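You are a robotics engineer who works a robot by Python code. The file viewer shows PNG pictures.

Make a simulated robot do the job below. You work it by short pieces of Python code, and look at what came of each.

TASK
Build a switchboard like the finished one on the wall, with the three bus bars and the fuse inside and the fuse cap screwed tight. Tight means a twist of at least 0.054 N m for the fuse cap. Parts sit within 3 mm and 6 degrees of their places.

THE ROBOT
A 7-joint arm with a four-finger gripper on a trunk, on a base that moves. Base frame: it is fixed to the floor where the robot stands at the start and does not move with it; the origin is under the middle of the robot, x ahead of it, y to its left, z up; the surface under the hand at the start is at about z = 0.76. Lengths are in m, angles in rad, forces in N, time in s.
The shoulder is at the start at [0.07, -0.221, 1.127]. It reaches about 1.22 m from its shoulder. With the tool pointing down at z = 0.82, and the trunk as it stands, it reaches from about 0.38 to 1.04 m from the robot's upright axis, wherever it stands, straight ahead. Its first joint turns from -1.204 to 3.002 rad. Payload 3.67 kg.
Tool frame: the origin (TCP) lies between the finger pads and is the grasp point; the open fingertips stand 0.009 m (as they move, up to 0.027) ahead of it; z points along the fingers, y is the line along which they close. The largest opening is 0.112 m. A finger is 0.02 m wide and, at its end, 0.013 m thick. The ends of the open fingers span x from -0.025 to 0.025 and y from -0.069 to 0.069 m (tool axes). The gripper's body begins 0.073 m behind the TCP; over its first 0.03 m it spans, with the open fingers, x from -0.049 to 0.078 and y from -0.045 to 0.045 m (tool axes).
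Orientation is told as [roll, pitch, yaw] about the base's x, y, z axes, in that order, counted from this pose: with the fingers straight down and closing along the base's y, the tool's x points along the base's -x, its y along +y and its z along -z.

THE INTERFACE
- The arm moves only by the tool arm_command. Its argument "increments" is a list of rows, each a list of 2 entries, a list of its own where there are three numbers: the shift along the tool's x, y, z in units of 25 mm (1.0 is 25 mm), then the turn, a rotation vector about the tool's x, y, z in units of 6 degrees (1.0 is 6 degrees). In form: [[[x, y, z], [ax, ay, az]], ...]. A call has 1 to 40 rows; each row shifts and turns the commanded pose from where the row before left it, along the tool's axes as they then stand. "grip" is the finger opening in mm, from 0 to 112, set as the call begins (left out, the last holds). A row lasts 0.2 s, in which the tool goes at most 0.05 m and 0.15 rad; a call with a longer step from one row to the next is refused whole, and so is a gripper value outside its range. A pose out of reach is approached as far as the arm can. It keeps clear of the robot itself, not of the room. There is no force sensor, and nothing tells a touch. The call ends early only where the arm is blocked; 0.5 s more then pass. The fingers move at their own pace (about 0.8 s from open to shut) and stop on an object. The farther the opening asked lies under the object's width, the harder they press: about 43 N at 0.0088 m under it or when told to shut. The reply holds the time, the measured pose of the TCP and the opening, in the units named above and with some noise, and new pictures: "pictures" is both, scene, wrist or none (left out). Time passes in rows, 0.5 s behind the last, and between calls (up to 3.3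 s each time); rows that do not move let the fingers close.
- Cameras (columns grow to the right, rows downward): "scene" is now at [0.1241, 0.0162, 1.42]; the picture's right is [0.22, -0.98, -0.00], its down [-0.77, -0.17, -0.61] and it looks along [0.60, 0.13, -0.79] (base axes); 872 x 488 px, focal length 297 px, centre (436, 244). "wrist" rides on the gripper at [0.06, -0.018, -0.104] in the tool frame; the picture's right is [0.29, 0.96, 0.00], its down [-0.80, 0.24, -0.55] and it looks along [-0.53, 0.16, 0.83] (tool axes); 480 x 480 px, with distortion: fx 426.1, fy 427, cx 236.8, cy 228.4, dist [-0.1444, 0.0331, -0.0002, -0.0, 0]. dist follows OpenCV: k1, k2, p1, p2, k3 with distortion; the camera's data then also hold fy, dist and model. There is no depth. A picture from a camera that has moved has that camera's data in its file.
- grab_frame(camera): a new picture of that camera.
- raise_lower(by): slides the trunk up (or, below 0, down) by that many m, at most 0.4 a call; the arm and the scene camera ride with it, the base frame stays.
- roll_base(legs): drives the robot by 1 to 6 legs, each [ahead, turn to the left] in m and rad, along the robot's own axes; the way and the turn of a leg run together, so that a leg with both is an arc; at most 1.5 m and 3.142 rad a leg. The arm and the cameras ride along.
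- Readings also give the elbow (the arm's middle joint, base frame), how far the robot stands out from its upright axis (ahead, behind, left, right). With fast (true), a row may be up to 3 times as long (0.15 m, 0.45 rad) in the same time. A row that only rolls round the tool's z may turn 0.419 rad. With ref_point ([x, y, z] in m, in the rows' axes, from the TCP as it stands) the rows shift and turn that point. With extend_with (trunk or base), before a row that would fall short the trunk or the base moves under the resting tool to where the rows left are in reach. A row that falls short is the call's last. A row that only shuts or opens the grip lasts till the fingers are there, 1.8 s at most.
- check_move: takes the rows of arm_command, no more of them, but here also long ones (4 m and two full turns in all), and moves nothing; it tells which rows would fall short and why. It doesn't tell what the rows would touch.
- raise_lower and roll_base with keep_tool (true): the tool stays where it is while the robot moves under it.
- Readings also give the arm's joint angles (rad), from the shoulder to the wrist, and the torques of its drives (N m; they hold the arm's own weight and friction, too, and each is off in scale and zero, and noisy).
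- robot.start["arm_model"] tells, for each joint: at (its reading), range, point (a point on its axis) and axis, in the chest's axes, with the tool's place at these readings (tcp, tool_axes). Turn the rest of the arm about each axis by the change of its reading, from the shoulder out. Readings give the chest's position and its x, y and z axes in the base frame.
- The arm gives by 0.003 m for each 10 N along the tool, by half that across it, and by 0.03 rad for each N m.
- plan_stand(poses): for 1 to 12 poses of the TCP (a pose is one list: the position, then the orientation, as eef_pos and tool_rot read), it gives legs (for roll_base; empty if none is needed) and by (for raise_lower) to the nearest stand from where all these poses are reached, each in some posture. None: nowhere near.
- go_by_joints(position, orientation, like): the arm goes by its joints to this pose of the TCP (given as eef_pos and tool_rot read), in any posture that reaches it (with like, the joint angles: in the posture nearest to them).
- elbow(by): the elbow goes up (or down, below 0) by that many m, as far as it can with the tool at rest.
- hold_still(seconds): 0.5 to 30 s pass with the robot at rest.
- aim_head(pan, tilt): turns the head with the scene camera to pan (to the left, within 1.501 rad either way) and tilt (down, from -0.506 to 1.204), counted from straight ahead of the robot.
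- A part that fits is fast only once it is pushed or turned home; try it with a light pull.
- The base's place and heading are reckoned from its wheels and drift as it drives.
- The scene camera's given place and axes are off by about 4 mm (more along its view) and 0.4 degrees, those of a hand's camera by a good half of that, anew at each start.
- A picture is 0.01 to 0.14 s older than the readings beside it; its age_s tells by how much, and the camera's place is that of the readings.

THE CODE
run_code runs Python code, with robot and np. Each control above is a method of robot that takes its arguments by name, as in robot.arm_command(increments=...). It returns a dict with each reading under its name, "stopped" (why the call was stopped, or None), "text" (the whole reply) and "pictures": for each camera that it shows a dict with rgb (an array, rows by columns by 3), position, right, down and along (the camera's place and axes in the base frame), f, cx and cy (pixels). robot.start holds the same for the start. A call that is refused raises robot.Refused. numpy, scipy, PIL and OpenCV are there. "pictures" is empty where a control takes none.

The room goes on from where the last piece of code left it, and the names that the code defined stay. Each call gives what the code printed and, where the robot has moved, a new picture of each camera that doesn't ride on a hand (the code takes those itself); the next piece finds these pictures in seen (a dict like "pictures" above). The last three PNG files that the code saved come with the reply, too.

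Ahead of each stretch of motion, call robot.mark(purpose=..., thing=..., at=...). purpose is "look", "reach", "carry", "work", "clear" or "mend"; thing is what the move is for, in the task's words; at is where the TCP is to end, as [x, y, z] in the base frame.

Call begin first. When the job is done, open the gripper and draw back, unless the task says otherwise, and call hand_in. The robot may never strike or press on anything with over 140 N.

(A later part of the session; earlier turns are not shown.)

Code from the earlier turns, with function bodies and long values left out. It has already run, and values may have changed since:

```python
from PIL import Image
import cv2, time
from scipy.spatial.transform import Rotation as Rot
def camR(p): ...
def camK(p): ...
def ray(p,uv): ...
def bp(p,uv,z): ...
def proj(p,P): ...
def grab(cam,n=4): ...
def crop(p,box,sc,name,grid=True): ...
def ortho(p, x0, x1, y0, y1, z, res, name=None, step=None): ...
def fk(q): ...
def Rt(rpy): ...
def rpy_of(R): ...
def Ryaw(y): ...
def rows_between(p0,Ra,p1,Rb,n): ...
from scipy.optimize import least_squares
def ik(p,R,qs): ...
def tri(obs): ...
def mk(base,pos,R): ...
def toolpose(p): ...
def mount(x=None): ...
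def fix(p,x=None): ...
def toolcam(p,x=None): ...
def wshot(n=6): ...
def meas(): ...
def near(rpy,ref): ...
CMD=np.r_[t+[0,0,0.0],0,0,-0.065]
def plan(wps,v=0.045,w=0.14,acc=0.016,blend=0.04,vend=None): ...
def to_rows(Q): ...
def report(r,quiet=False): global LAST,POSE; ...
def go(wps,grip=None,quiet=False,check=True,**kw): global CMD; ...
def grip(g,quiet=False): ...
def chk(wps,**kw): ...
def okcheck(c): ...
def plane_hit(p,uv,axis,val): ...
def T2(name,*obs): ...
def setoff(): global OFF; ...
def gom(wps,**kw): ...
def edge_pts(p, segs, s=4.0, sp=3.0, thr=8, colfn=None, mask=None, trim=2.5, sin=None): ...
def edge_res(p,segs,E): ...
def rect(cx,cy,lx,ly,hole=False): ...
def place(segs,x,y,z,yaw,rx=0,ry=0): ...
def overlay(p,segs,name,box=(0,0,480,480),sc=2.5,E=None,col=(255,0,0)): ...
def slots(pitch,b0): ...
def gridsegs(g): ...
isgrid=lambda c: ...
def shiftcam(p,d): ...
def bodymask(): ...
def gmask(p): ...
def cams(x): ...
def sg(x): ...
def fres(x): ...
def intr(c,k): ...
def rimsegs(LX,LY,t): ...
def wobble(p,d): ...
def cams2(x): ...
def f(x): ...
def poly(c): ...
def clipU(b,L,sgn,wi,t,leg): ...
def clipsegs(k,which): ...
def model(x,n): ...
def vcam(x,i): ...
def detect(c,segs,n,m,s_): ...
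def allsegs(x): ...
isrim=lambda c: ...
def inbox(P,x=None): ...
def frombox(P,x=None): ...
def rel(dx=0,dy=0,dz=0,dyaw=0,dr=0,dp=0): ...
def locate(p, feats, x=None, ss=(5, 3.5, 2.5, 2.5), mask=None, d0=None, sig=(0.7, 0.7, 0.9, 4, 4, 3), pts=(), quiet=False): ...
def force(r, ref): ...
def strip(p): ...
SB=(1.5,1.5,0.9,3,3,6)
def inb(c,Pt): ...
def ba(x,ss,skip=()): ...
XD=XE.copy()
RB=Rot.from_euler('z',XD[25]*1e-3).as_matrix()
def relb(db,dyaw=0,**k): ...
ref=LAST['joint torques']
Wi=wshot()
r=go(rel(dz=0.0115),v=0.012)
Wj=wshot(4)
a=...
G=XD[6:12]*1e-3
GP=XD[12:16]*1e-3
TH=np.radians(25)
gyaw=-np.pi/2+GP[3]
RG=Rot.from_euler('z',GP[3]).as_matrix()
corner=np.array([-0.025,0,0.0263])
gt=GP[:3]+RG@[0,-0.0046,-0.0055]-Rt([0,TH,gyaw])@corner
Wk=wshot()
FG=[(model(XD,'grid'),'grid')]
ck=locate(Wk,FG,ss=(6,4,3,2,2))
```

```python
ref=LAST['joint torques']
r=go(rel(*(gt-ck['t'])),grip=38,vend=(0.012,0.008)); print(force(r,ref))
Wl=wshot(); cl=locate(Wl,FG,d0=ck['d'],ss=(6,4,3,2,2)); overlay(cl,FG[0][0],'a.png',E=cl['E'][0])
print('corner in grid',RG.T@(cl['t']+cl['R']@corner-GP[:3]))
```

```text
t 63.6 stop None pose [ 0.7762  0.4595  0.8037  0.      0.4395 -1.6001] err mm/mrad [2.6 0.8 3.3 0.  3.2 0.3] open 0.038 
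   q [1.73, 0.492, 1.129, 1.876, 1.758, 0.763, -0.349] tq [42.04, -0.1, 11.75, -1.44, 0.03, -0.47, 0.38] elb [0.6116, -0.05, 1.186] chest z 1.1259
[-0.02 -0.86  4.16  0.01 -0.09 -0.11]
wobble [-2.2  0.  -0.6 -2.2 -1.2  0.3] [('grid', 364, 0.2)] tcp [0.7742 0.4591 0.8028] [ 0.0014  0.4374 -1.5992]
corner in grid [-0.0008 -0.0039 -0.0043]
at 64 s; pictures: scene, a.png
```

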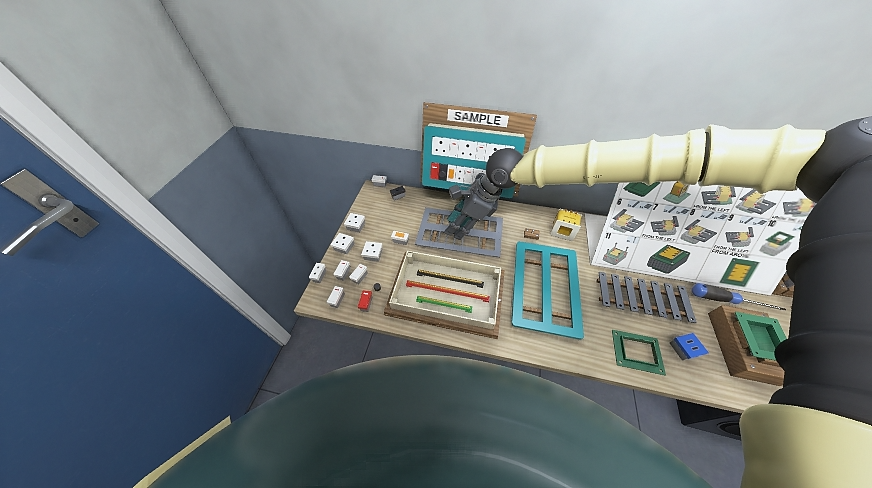

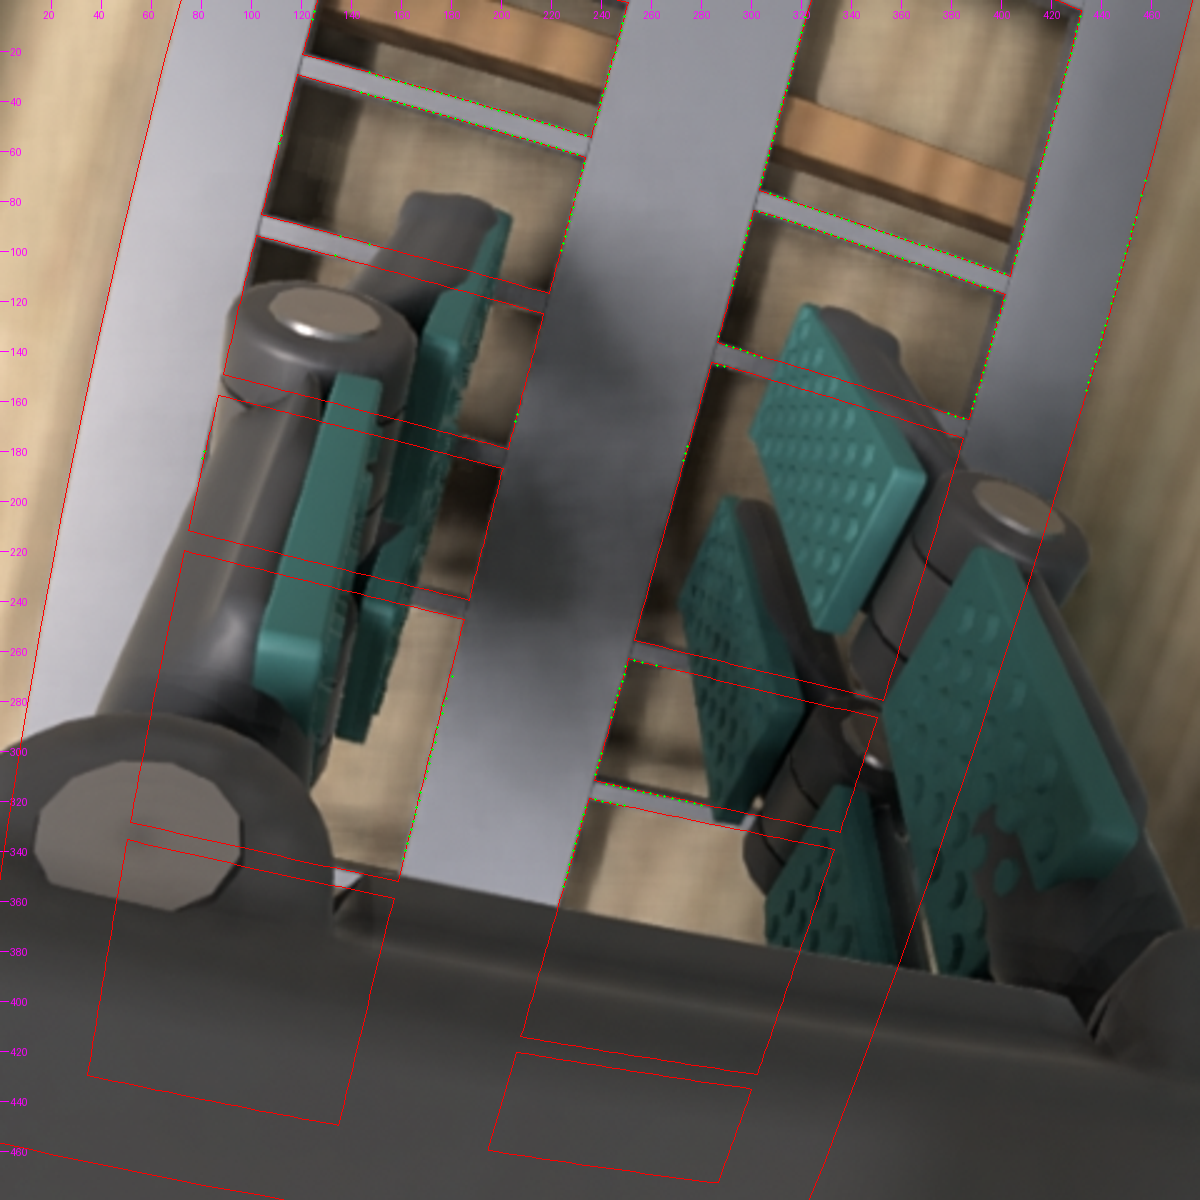

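```python
r=go(rel(0.0003,-0.0006,-0.0013)); print(force(r,ref))
r=grip(0); print(force(r,ref))
Wm=wshot(); cm=locate(Wm,FG,d0=cl['d'],ss=(6,4,3,2,2),sig=(2,2,1,6,6,8)); overlay(cm,FG[0][0],'a.png',E=cm['E'][0])
print('corner in grid',RG.T@(cm['t']+cm['R']@corner-GP[:3]))
```

```text
t 64.3 stop None pose [ 0.7754  0.4601  0.8022 -0.003   0.4413 -1.6028] err mm/mrad [ 1.4  2.   3.1 -3.   4.9 -2.4] open 0.0387 
   q [1.728, 0.494, 1.129, 1.874, 1.759, 0.763, -0.353] tq [41.48, 0.61, 10.87, -1.67, -0.05, -0.18, 0.33] elb [0.6083, -0.0517, 1.1838] chest z 1.1259
[-0.1   0.46  5.03 -0.04 -0.11 -0.17]
t 64.8 stop None pose [ 0.7743  0.4585  0.8023 -0.0063  0.4416 -1.6021] err mm/mrad [ 0.4  0.4  3.3 -6.3  5.2 -1.7] open 0.0251 
   q [1.726, 0.496, 1.131, 1.874, 1.763, 0.763, -0.356] tq [41.5, 0.72, 10.97, -1.67, -0.21, -0.46, 0.33] elb [0.6083, -0.0517, 1.1838] chest z 1.1259
[-0.2   0.1   5.41 -0.18  0.1  -0.08]
wobble [ 2.8 -1.  -0.1  0.6 -3.2 28. ] [('grid', 372, 0.17)] tcp [0.7751 0.4577 0.8023] [-0.0028  0.4423 -1.5727]
corner in grid [ 0.0003 -0.0051 -0.0049]
at 65 s; pictures: scene, a.png
```

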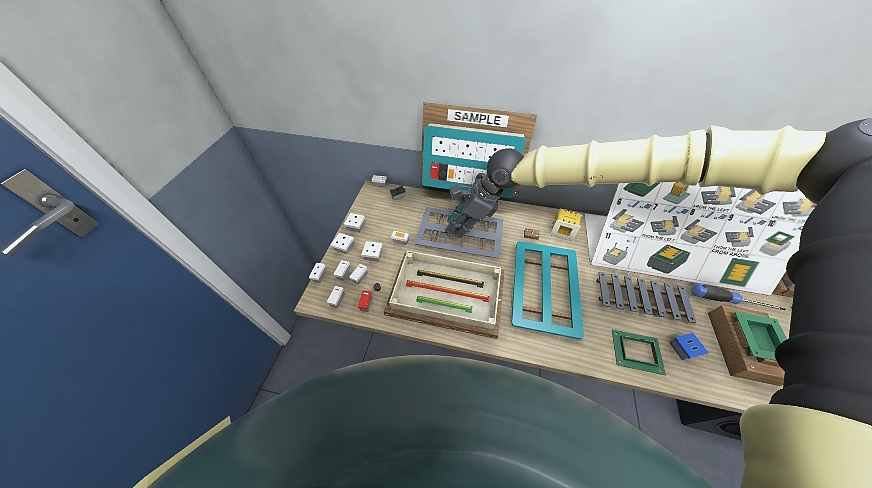

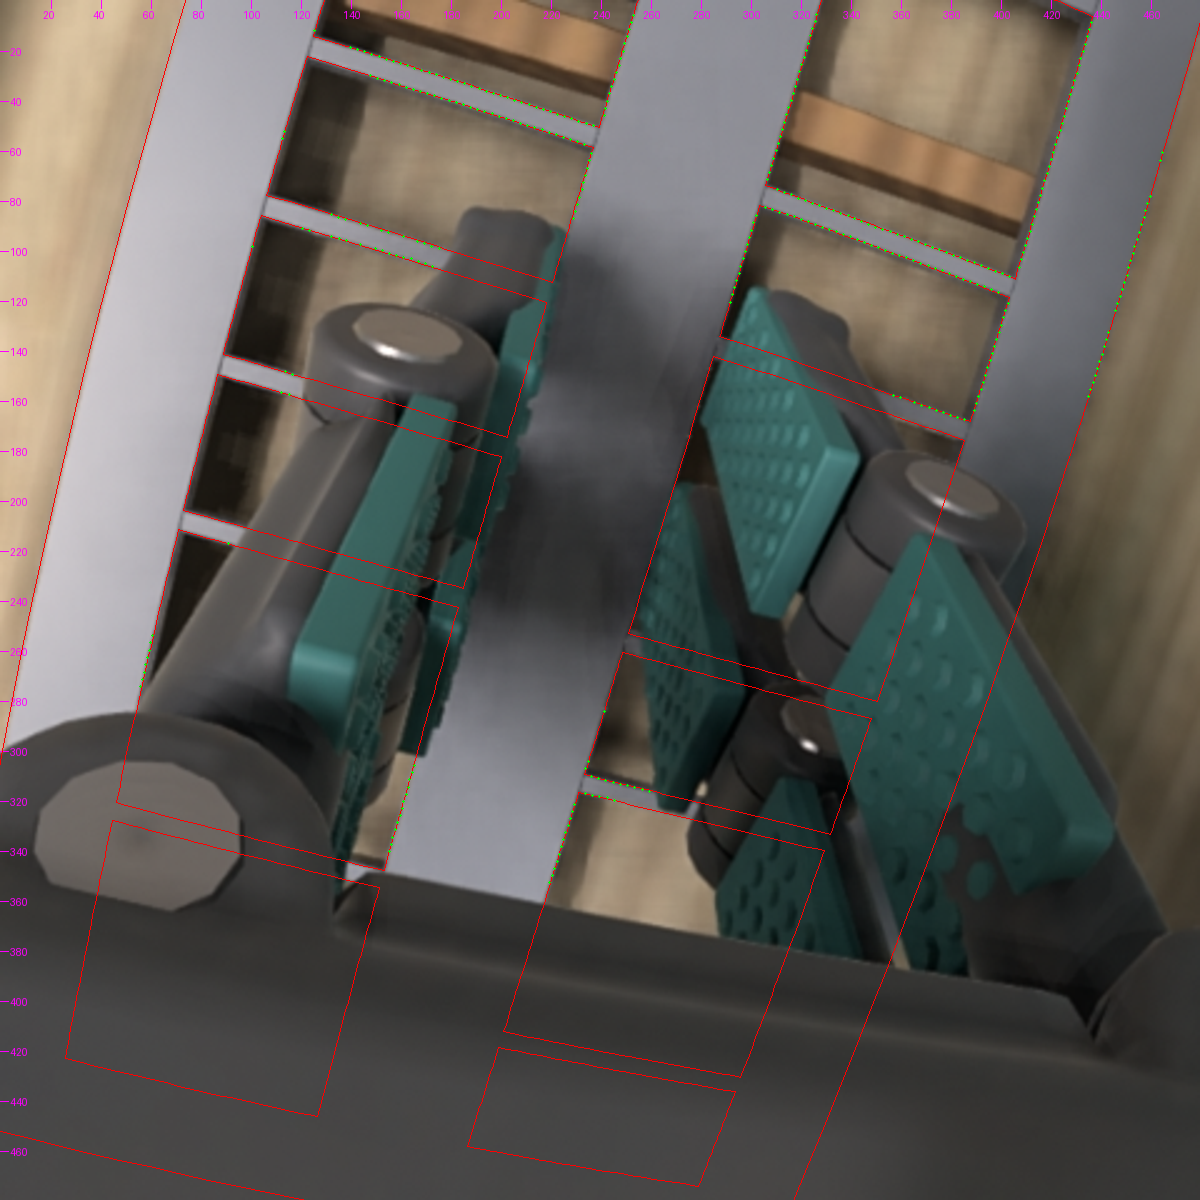

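```python
# grid pose in the tool frame
def inhand(c,pose): return c['R'].T@(np.array(pose[:3])-c['t']), c['R'].T@Rot.from_euler('z',pose[3]).as_matrix()
hp,hR=inhand(cm,GP)
def tool_for(hp,hR,P,yaw,ref=-1.6):
    R=Rot.from_euler('z',yaw).as_matrix()@hR.T; return np.r_[np.array(P)-R@hp,near(rpy_of(R),ref)]
BYAW=XD[25]*1e-3
tg=tool_for(hp,hR,frombox([0.007,0,0.8038+0.003+0.013]),BYAW); print(tg)
robot.mark(purpose='carry',thing='grid frame',at=[float(tg[0]-0.007),float(tg[1]),float(tg[2]-0.016)])
OFF=np.array([0.001,0.001,0.0015,0,0,0.0])
p_up=CMD+OFF+[0,0,0.062,0,0,0]; p_ov=tg+[0.002,0,0.017,0,0,0]
gom([p_up,p_ov,tg],blend=[0.018,0.015],v=0.035,acc=0.012)
Wn=wshot(); crop(Wn,(0,0,480,480),2.5,'a.png')
```

```text
[ 0.5857  0.469   0.8494 -0.0028  0.4423 -1.6063]
t 67.9 stop None pose [ 0.5855  0.4682  0.8491 -0.0023  0.4397 -1.6006] err mm/mrad [ 0.7  0.1  1.2  0.6 -2.5  5.6] open 0.0251 
   q [1.869, 0.525, 1.08, 2.316, 1.457, 0.716, 0.178] tq [36.73, 0.74, 10.3, -0.22, -0.19, -0.76, 0.35] elb [0.5902, -0.0667, 1.246] chest z 1.1267
at 68 s; pictures: scene, a.png
```

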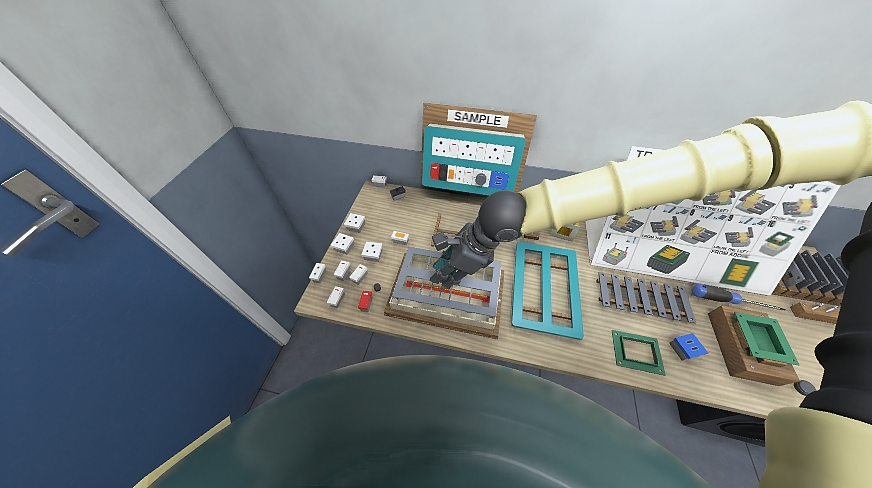

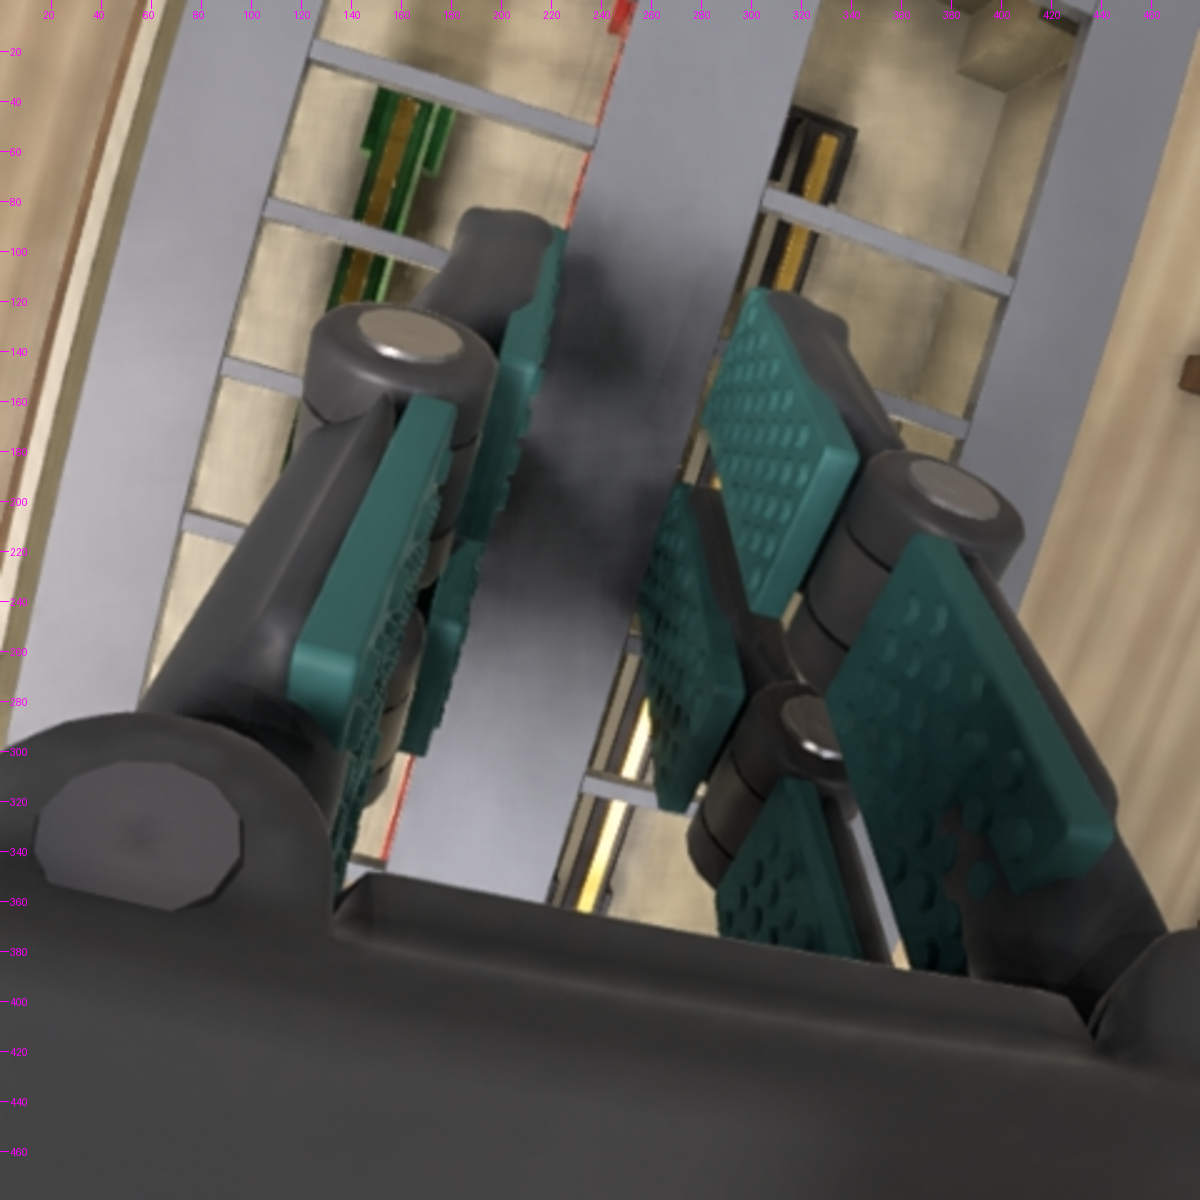

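```python
def fit_inhand(p,segs,hp,hR,kind,ss=(4,3,2,2),mask=None,sig=(2,2,2,20,20,20),det=None):
    # work in the part's own frame: the camera moves
    m=gmask(p) if mask is None else mask; mp,mR=mount(); d=np.zeros(6)
    def cam(d):
        Rr=hR@Rot.from_rotvec(d[3:]*1e-3).as_matrix(); pp=hp+hR@d[:3]*1e-3
        return mk(p,Rr.T@(mp-pp),Rr.T@mR),pp,Rr
    for s_ in ss:
        E=detect(cam(d)[0],segs,kind,m,s_) if det is None else det(cam(d)[0],segs,m,s_)
        d=least_squares(lambda d:np.r_[edge_res(cam(d)[0],segs,E)/0.5,d/sig],d,loss='soft_l1').x
    c,pp,Rr=cam(d); print('in hand',d.round(1),len(E),round(float(np.median(abs(edge_res(c,segs,E)))),2))
    c['E']=E; return pp,Rr,c
hp,hR,cg=fit_inhand(Wn,gridsegs(G),hp,hR,'grid')
crop(Wn,(290,25,360,95),12,'a.png'); crop(Wn,(125,15,195,85),12,'b.png'); overlay(Wn,allsegs(XD),'c.png')
```

```text
in hand [-0.1 -0.   0.4 -2.5 -3.3 -0.6] 252 0.15
at 68 s; pictures: a.png, b.png, c.png
```

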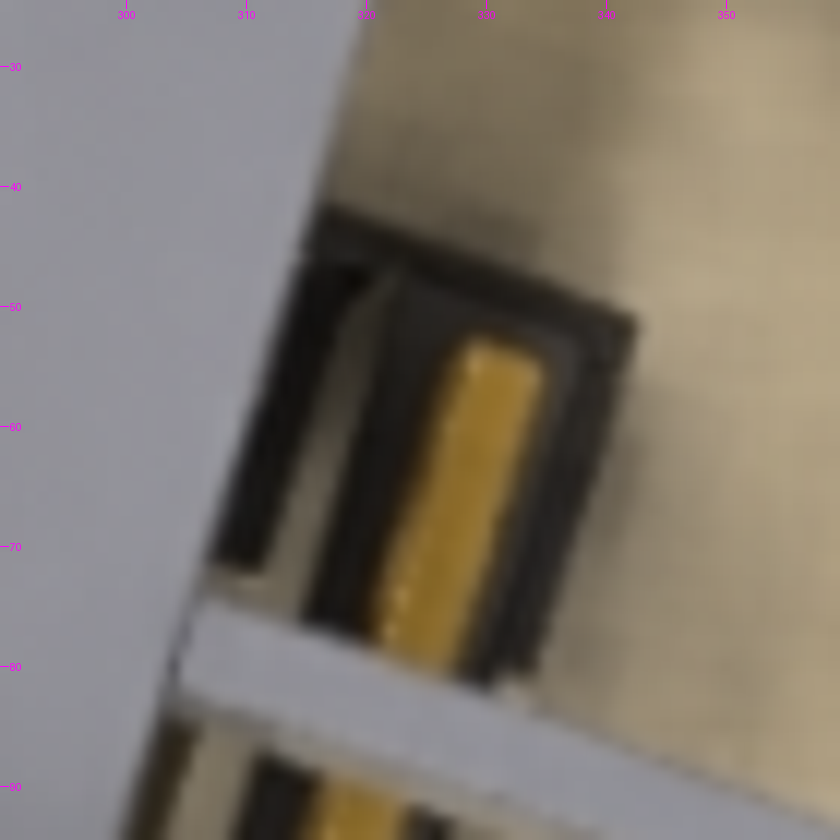

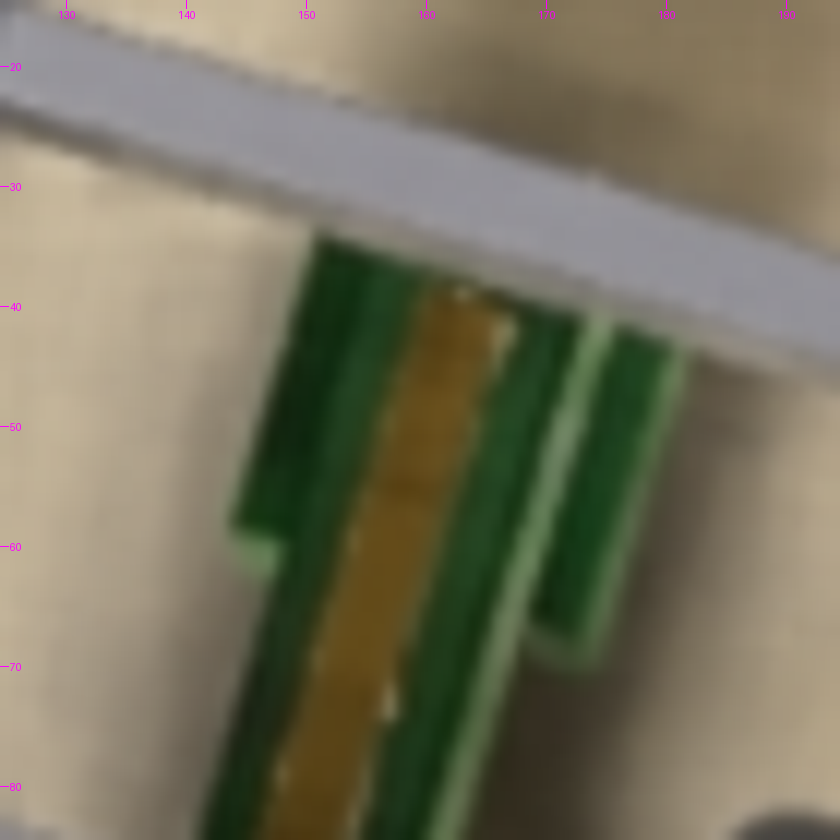

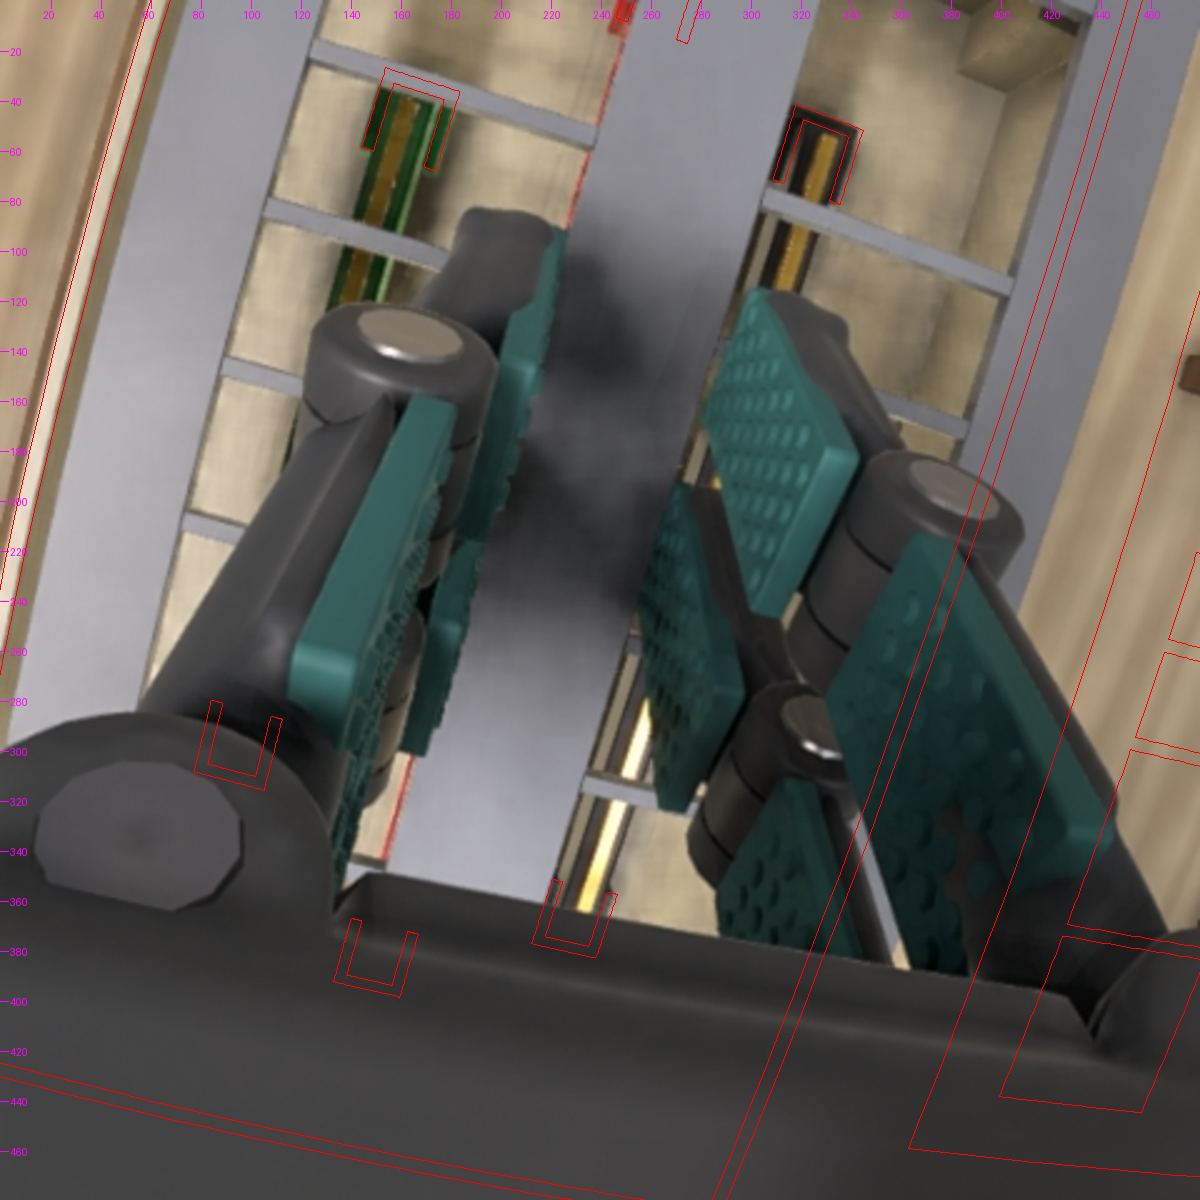

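```python
ks=model(XD,'k'); gs=model(XD,'g'); rs=model(XD,'rim')
m=np.ones((480,480),bool); cv2.line(mm:=np.zeros((480,480),np.uint8),(62,0),(-4,262),1,14); m=mm==0
cn=locate(Wn,[(rs,'rim')],pts=[(ks[7,0],(343,51.2)),(ks[6,0],(333.5,81.2)),(ks[2,0],(311.2,72.8)),(gs[1,0],(143.5,58.2)),(gs[6,0],(172,68)),(gs[5,0],(167.7,66.7))],ss=(3,2,2),mask=m,sig=SB)
def part_in_box(c,hp,hR,P): return inb(c,np.array(P)@hR.T+hp)
cor=rect(0,0,G[0],G[1])[:,0]
pc=part_in_box(cn,hp,hR,np.r_[cor,[[0,0,0]]]); print(pc)
Rg=RB.T@cn['R']@hR; print(Rot.from_matrix(Rg).as_rotvec())
def correct(c,hp,hR,Pb,yawb=0,tilt=True):
    # commanded pose that brings the held part to Pb (box frame)
    Rn=c['R']@hR; Rw=RB@Rot.from_euler('z',yawb).as_matrix(); dv=Rot.from_matrix(Rw@Rn.T).as_rotvec()
    if not tilt: dv[:2]=0
    dR=Rot.from_rotvec(dv).as_matrix(); Rtool=dR@c['R']; t=frombox(Pb)-Rtool@hp
    return np.r_[CMD[:3]+t-c['t'],near(rpy_of(dR@Rt(CMD[3:])),CMD[5])]
print(correct(cn,hp,hR,[0,0,0.81])-CMD)
```

```text
wobble [ 0.8 -0.2  0.6  0.7  0.6 -0.2] [('rim', 152, 0.15)] tcp [0.5862 0.4681 0.8498] [-0.0029  0.4404 -1.6012]
[[-0.0632 -0.1173  0.8209]
 [ 0.0791 -0.1167  0.8214]
 [ 0.078   0.1154  0.8204]
 [-0.0643  0.1147  0.8199]
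 [ 0.0074 -0.001   0.8207]]
[-0.0044 -0.0033  0.0046]
[-0.0072  0.0013 -0.0106 -0.0035  0.0045 -0.0061]
at 68 s; pictures: none, as the robot has not moved
```

```python
go(correct(cn,hp,hR,[0,0,0.8098]),v=0.01)
Wo=wshot(); crop(Wo,(290,25,370,105),10,'a.png'); crop(Wo,(125,5,205,85),10,'b.png'); overlay(wobble(Wo,cn['d']),allsegs(XD),'c.png')
```

```text
t 68.8 stop None pose [ 0.5791  0.4705  0.8391 -0.0054  0.4499 -1.6122] err mm/mrad [1.6 1.2 2.  1.  3.2 0.2] open 0.0251 
   q [1.843, 0.527, 1.08, 2.327, 1.405, 0.716, 0.222] tq [36.31, 0.24, 10.0, -0.2, -0.18, -0.81, 0.42] elb [0.5934, -0.0629, 1.2345] chest z 1.1244
at 69 s; pictures: scene, a.png, b.png, c.png
```

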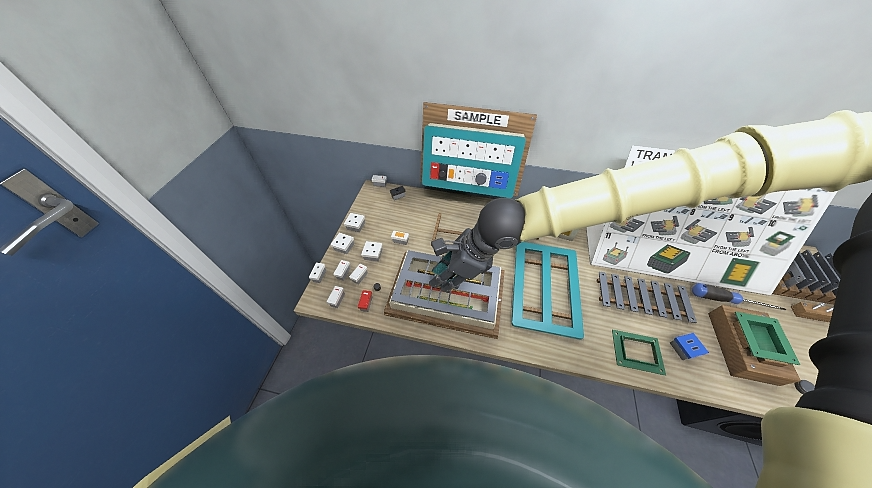

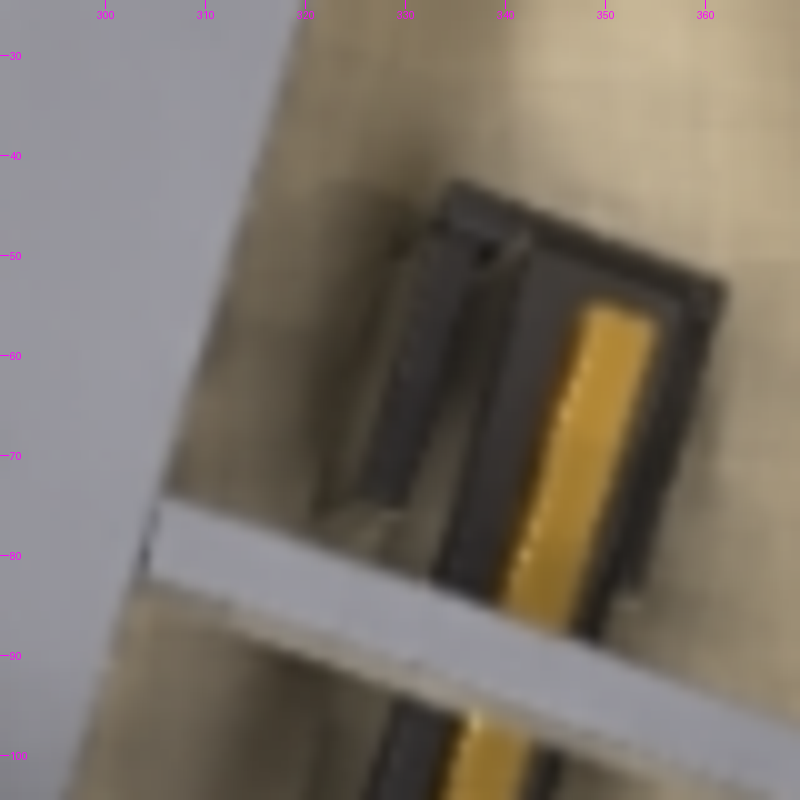

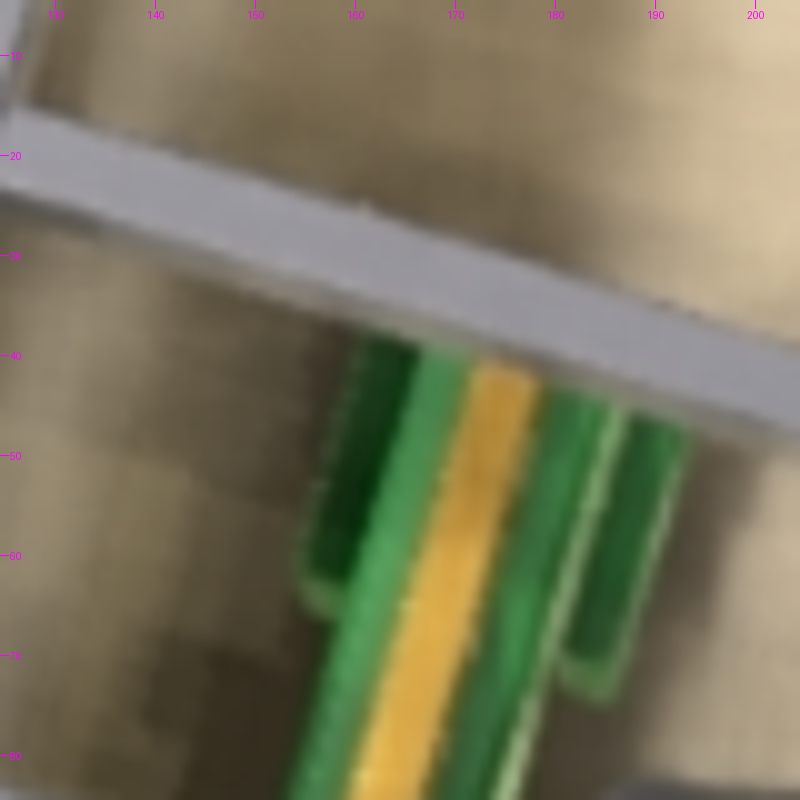

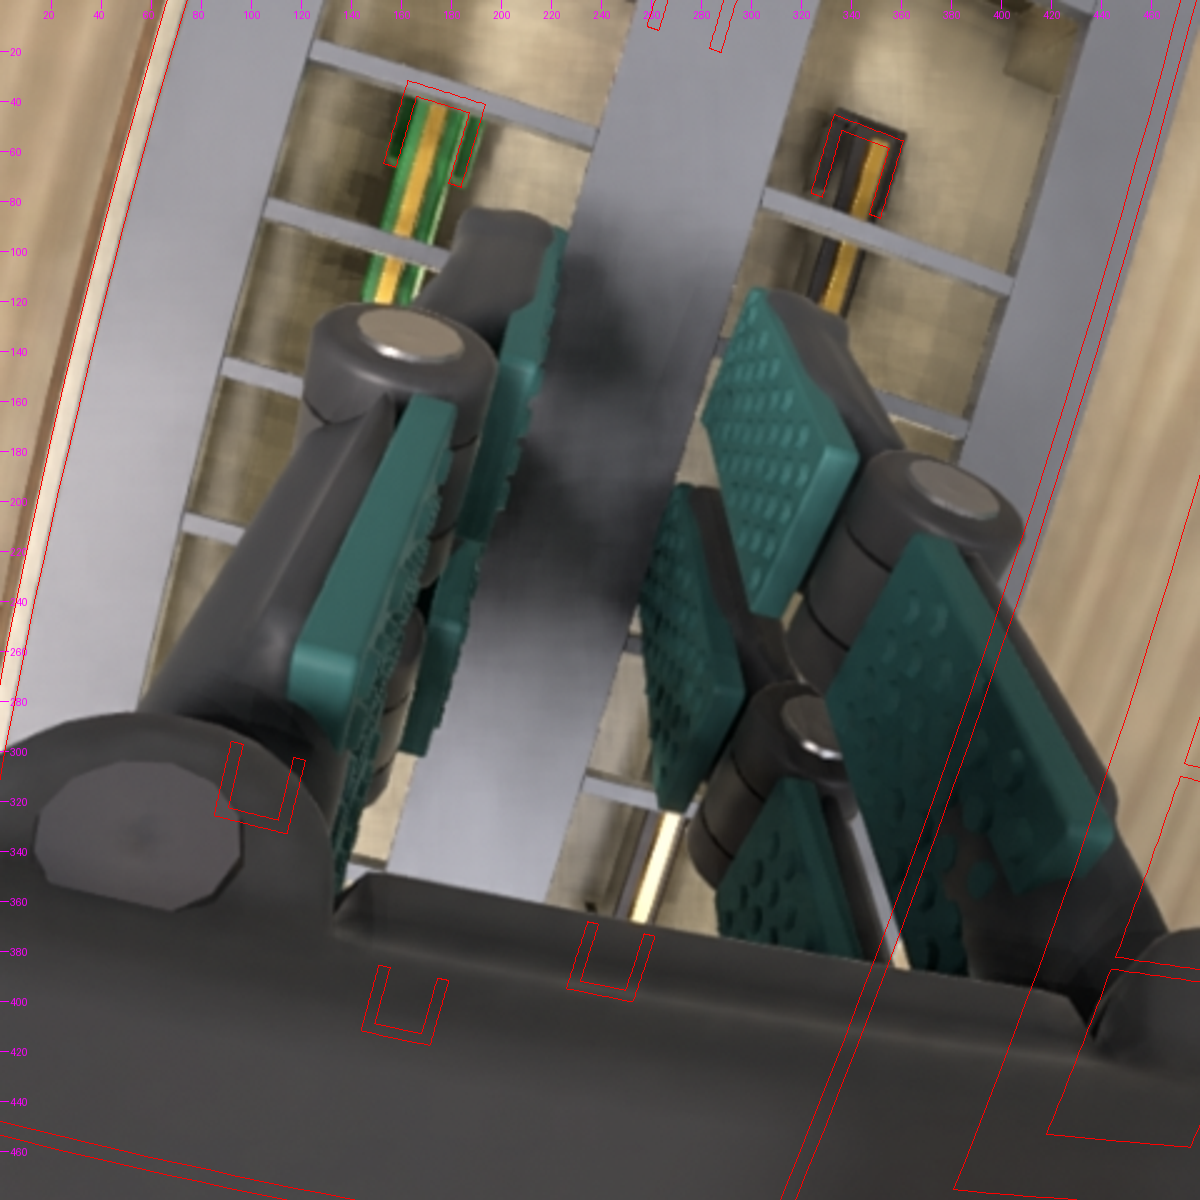

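```python
mm=np.zeros((480,480),np.uint8); cv2.line(mm,(66,0),(-3,272),1,10); m=mm==0
co=locate(Wo,[(rs[:4],'rim')],pts=[(ks[7,0],(362.4,52.7)),(ks[0,0],(334.6,42)),(ks[6,0],(353.3,84)),(ks[2,0],(329.7,75.8)),(gs[1,0],(154.3,62)),(gs[6,0],(184.8,72)),(gs[5,0],(180.3,70))],ss=(3,2,2),mask=m,sig=SB,d0=cn['d'])
print(part_in_box(co,hp,hR,np.r_[cor,[[0,0,0]]])); print(Rot.from_matrix(RB.T@co['R']@hR).as_rotvec()); print(correct(co,hp,hR,[0,0,0.81])-CMD)
```

```text
wobble [ 0.5 -1.2 -0.   0.2  0.4 -0.8] [('rim', 84, 0.05)] tcp [0.5795 0.4693 0.8391] [-0.0058  0.45   -1.6132]
[[-0.0713 -0.1155  0.8092]
 [ 0.071  -0.1163  0.8093]
 [ 0.0724  0.1157  0.8105]
 [-0.0699  0.1166  0.8104]
 [ 0.0006  0.0001  0.8098]]
[ 0.0052 -0.0004 -0.0062]
[-0.0006  0.0001  0.0001 -0.0006 -0.0052  0.0059]
at 69 s; pictures: none, as the robot has not moved
```

```python
ref=LAST['joint torques']
robot.mark(purpose='work',thing='grid frame',at=[0.579,0.470,0.833])
w1=rel(-0.0006,0,-0.001,dyaw=0.004,dp=-0.003); w2=w1+[0,0,-0.012,0,0,0]
r=go([w1,w2],v=0.005,blend=0.001); print(force(r,ref))
Wp=wshot(); overlay(wobble(Wp,co['d']),allsegs(XD),'c.png'); crop(grab('scene',2),(385,240,510,335),10,'a.png')
hp2,hR2,_=fit_inhand(Wp,gridsegs(G),hp,hR,'grid')
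print(part_in_box(wobble(Wp,co['d']),hp2,hR2,np.r_[cor,[[0,0,0]]]))
```

```text
t 69.6 stop None pose [ 0.5779  0.4703  0.8339 -0.0051  0.4476 -1.6116] err mm/mrad [ 1.   0.9  9.8  1.3  3.8 -3.2] open 0.0251 
   q [1.838, 0.524, 1.073, 2.323, 1.398, 0.712, 0.225] tq [26.45, -1.93, -0.97, -0.19, -0.07, 1.38, 0.27] elb [0.5943, -0.0679, 1.2319] chest z 1.1249
[ 0.66 -0.18 24.52 -0.07  0.25 -0.06]
in hand [ -0.2   0.   -0.4  -4.1 -10.5   0.3] 283 0.18
[[-0.0725 -0.1159  0.8037]
 [ 0.0698 -0.1166  0.8053]
 [ 0.071   0.1154  0.805 ]
 [-0.0713  0.1162  0.8034]
 [-0.0007 -0.0002  0.8043]]
at 70 s; pictures: scene, c.png, a.png
```

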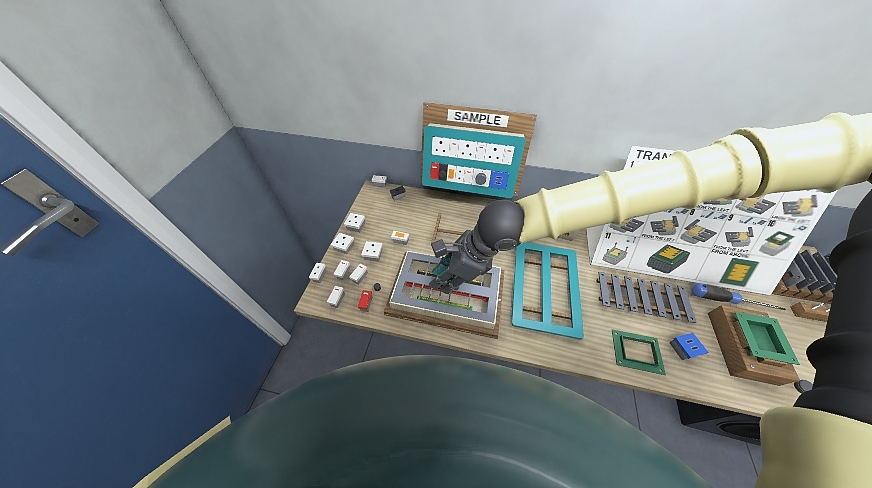

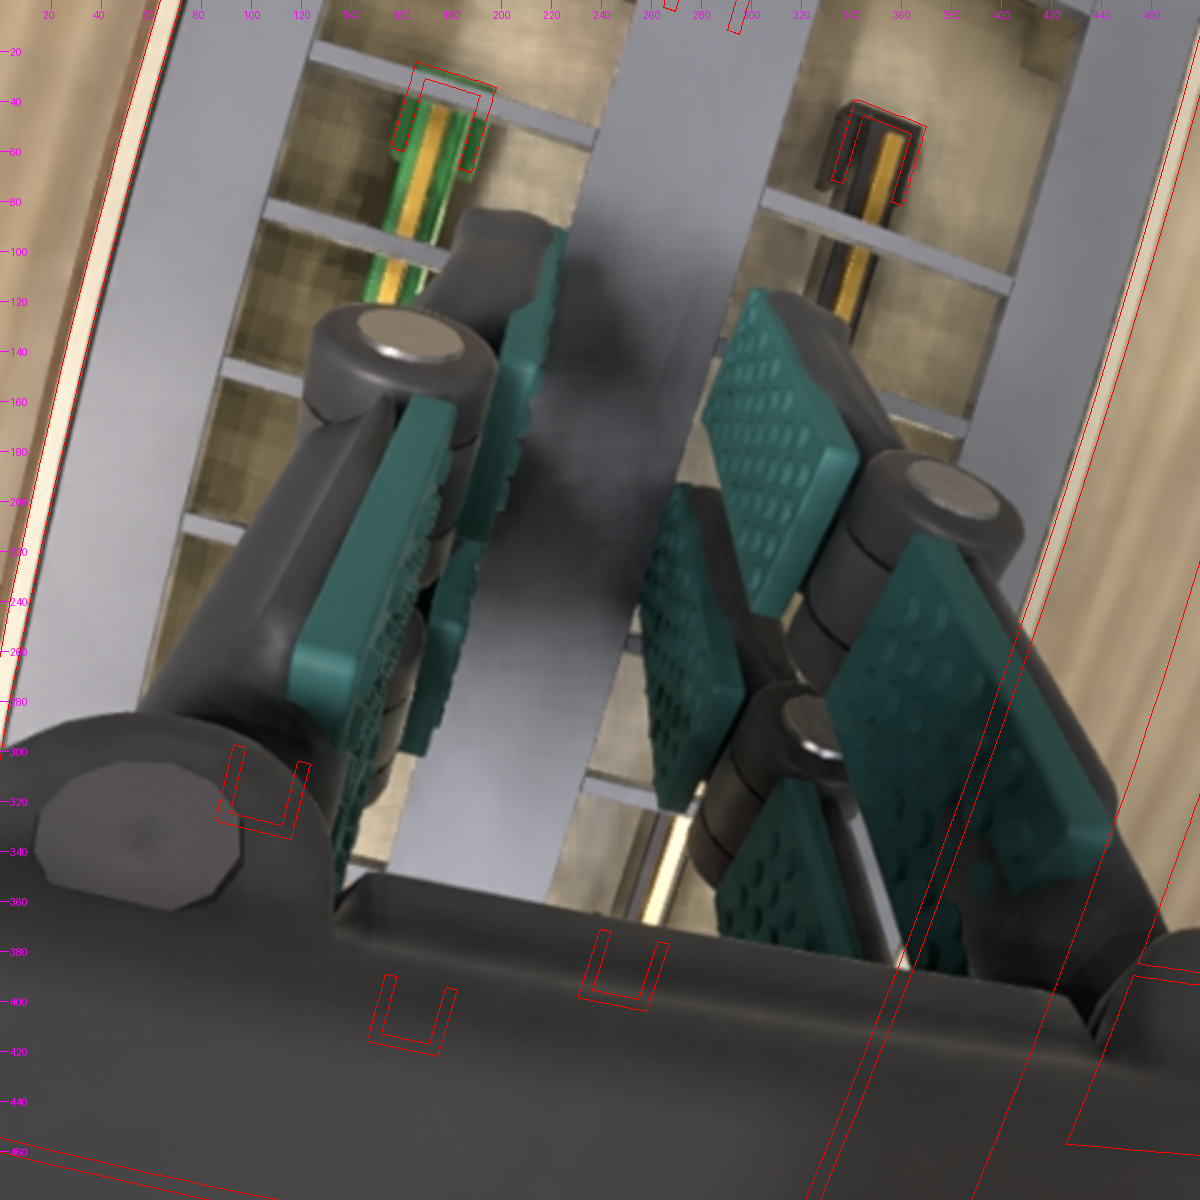

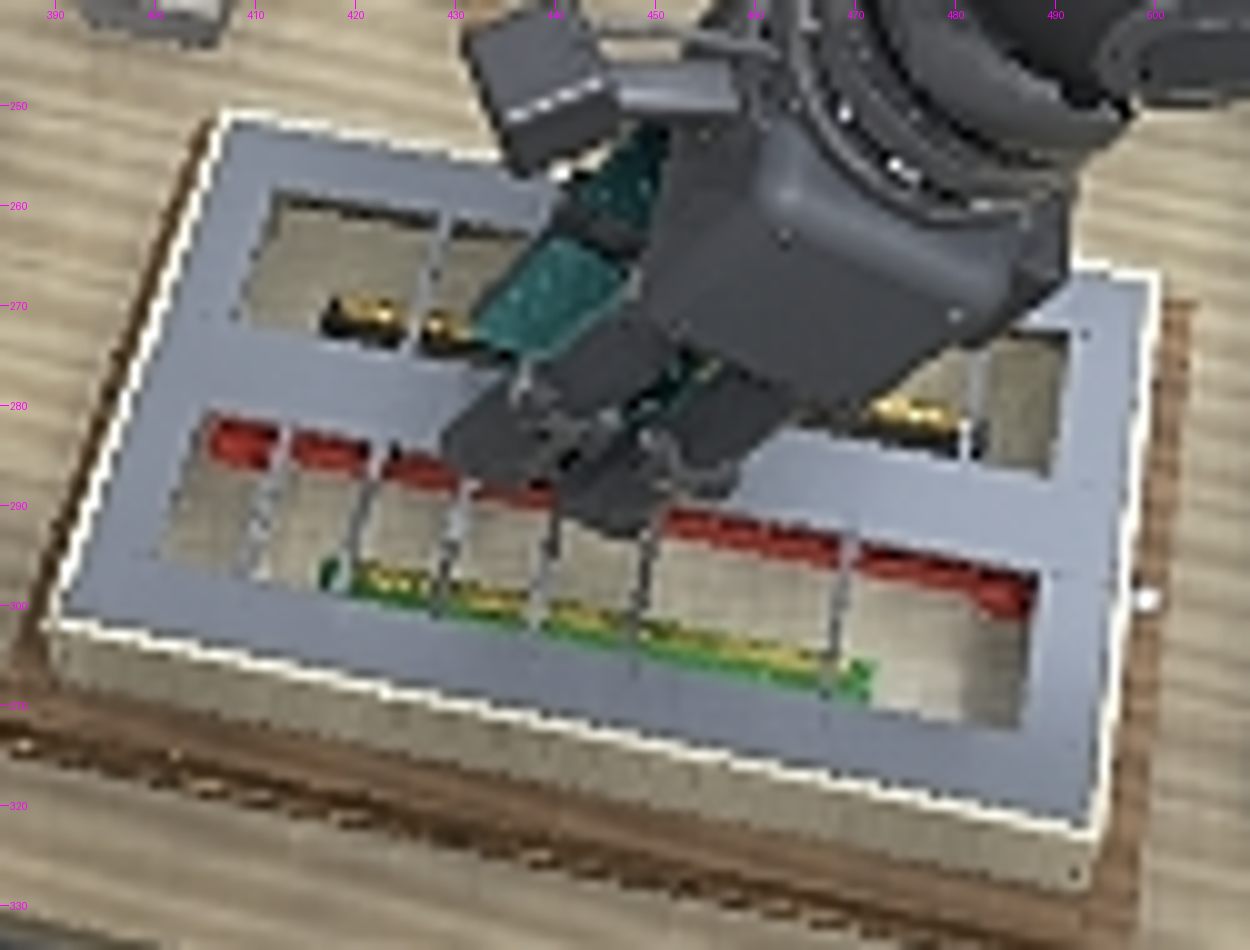

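```python
r=go(rel(dz=0.0118),v=0.012); print(force(r,ref))
Wq=wshot(4)
a=np.hstack([np.array(Image.fromarray(p['rgb']).crop((0,0,480,140)).resize((1440,420),Image.BICUBIC)).transpose(1,0,2) for p in(Wp,Wq)]).transpose(1,0,2); Image.fromarray(a).save('a.png')
```

```text
t 70.4 stop None pose [ 0.5793  0.4708  0.8369 -0.0054  0.4501 -1.6115] err mm/mrad [ 2.4  1.4  1.   1.   6.4 -3.1] open 0.0251 
   q [1.843, 0.525, 1.075, 2.327, 1.4, 0.71, 0.225] tq [38.54, 0.5, 12.19, 0.25, -0.25, -1.15, 0.43] elb [0.5933, -0.0641, 1.2323] chest z 1.1244
[ 0.64  0.35 -5.34  0.09  0.12  0.06]
at 70 s; pictures: scene, a.png
```

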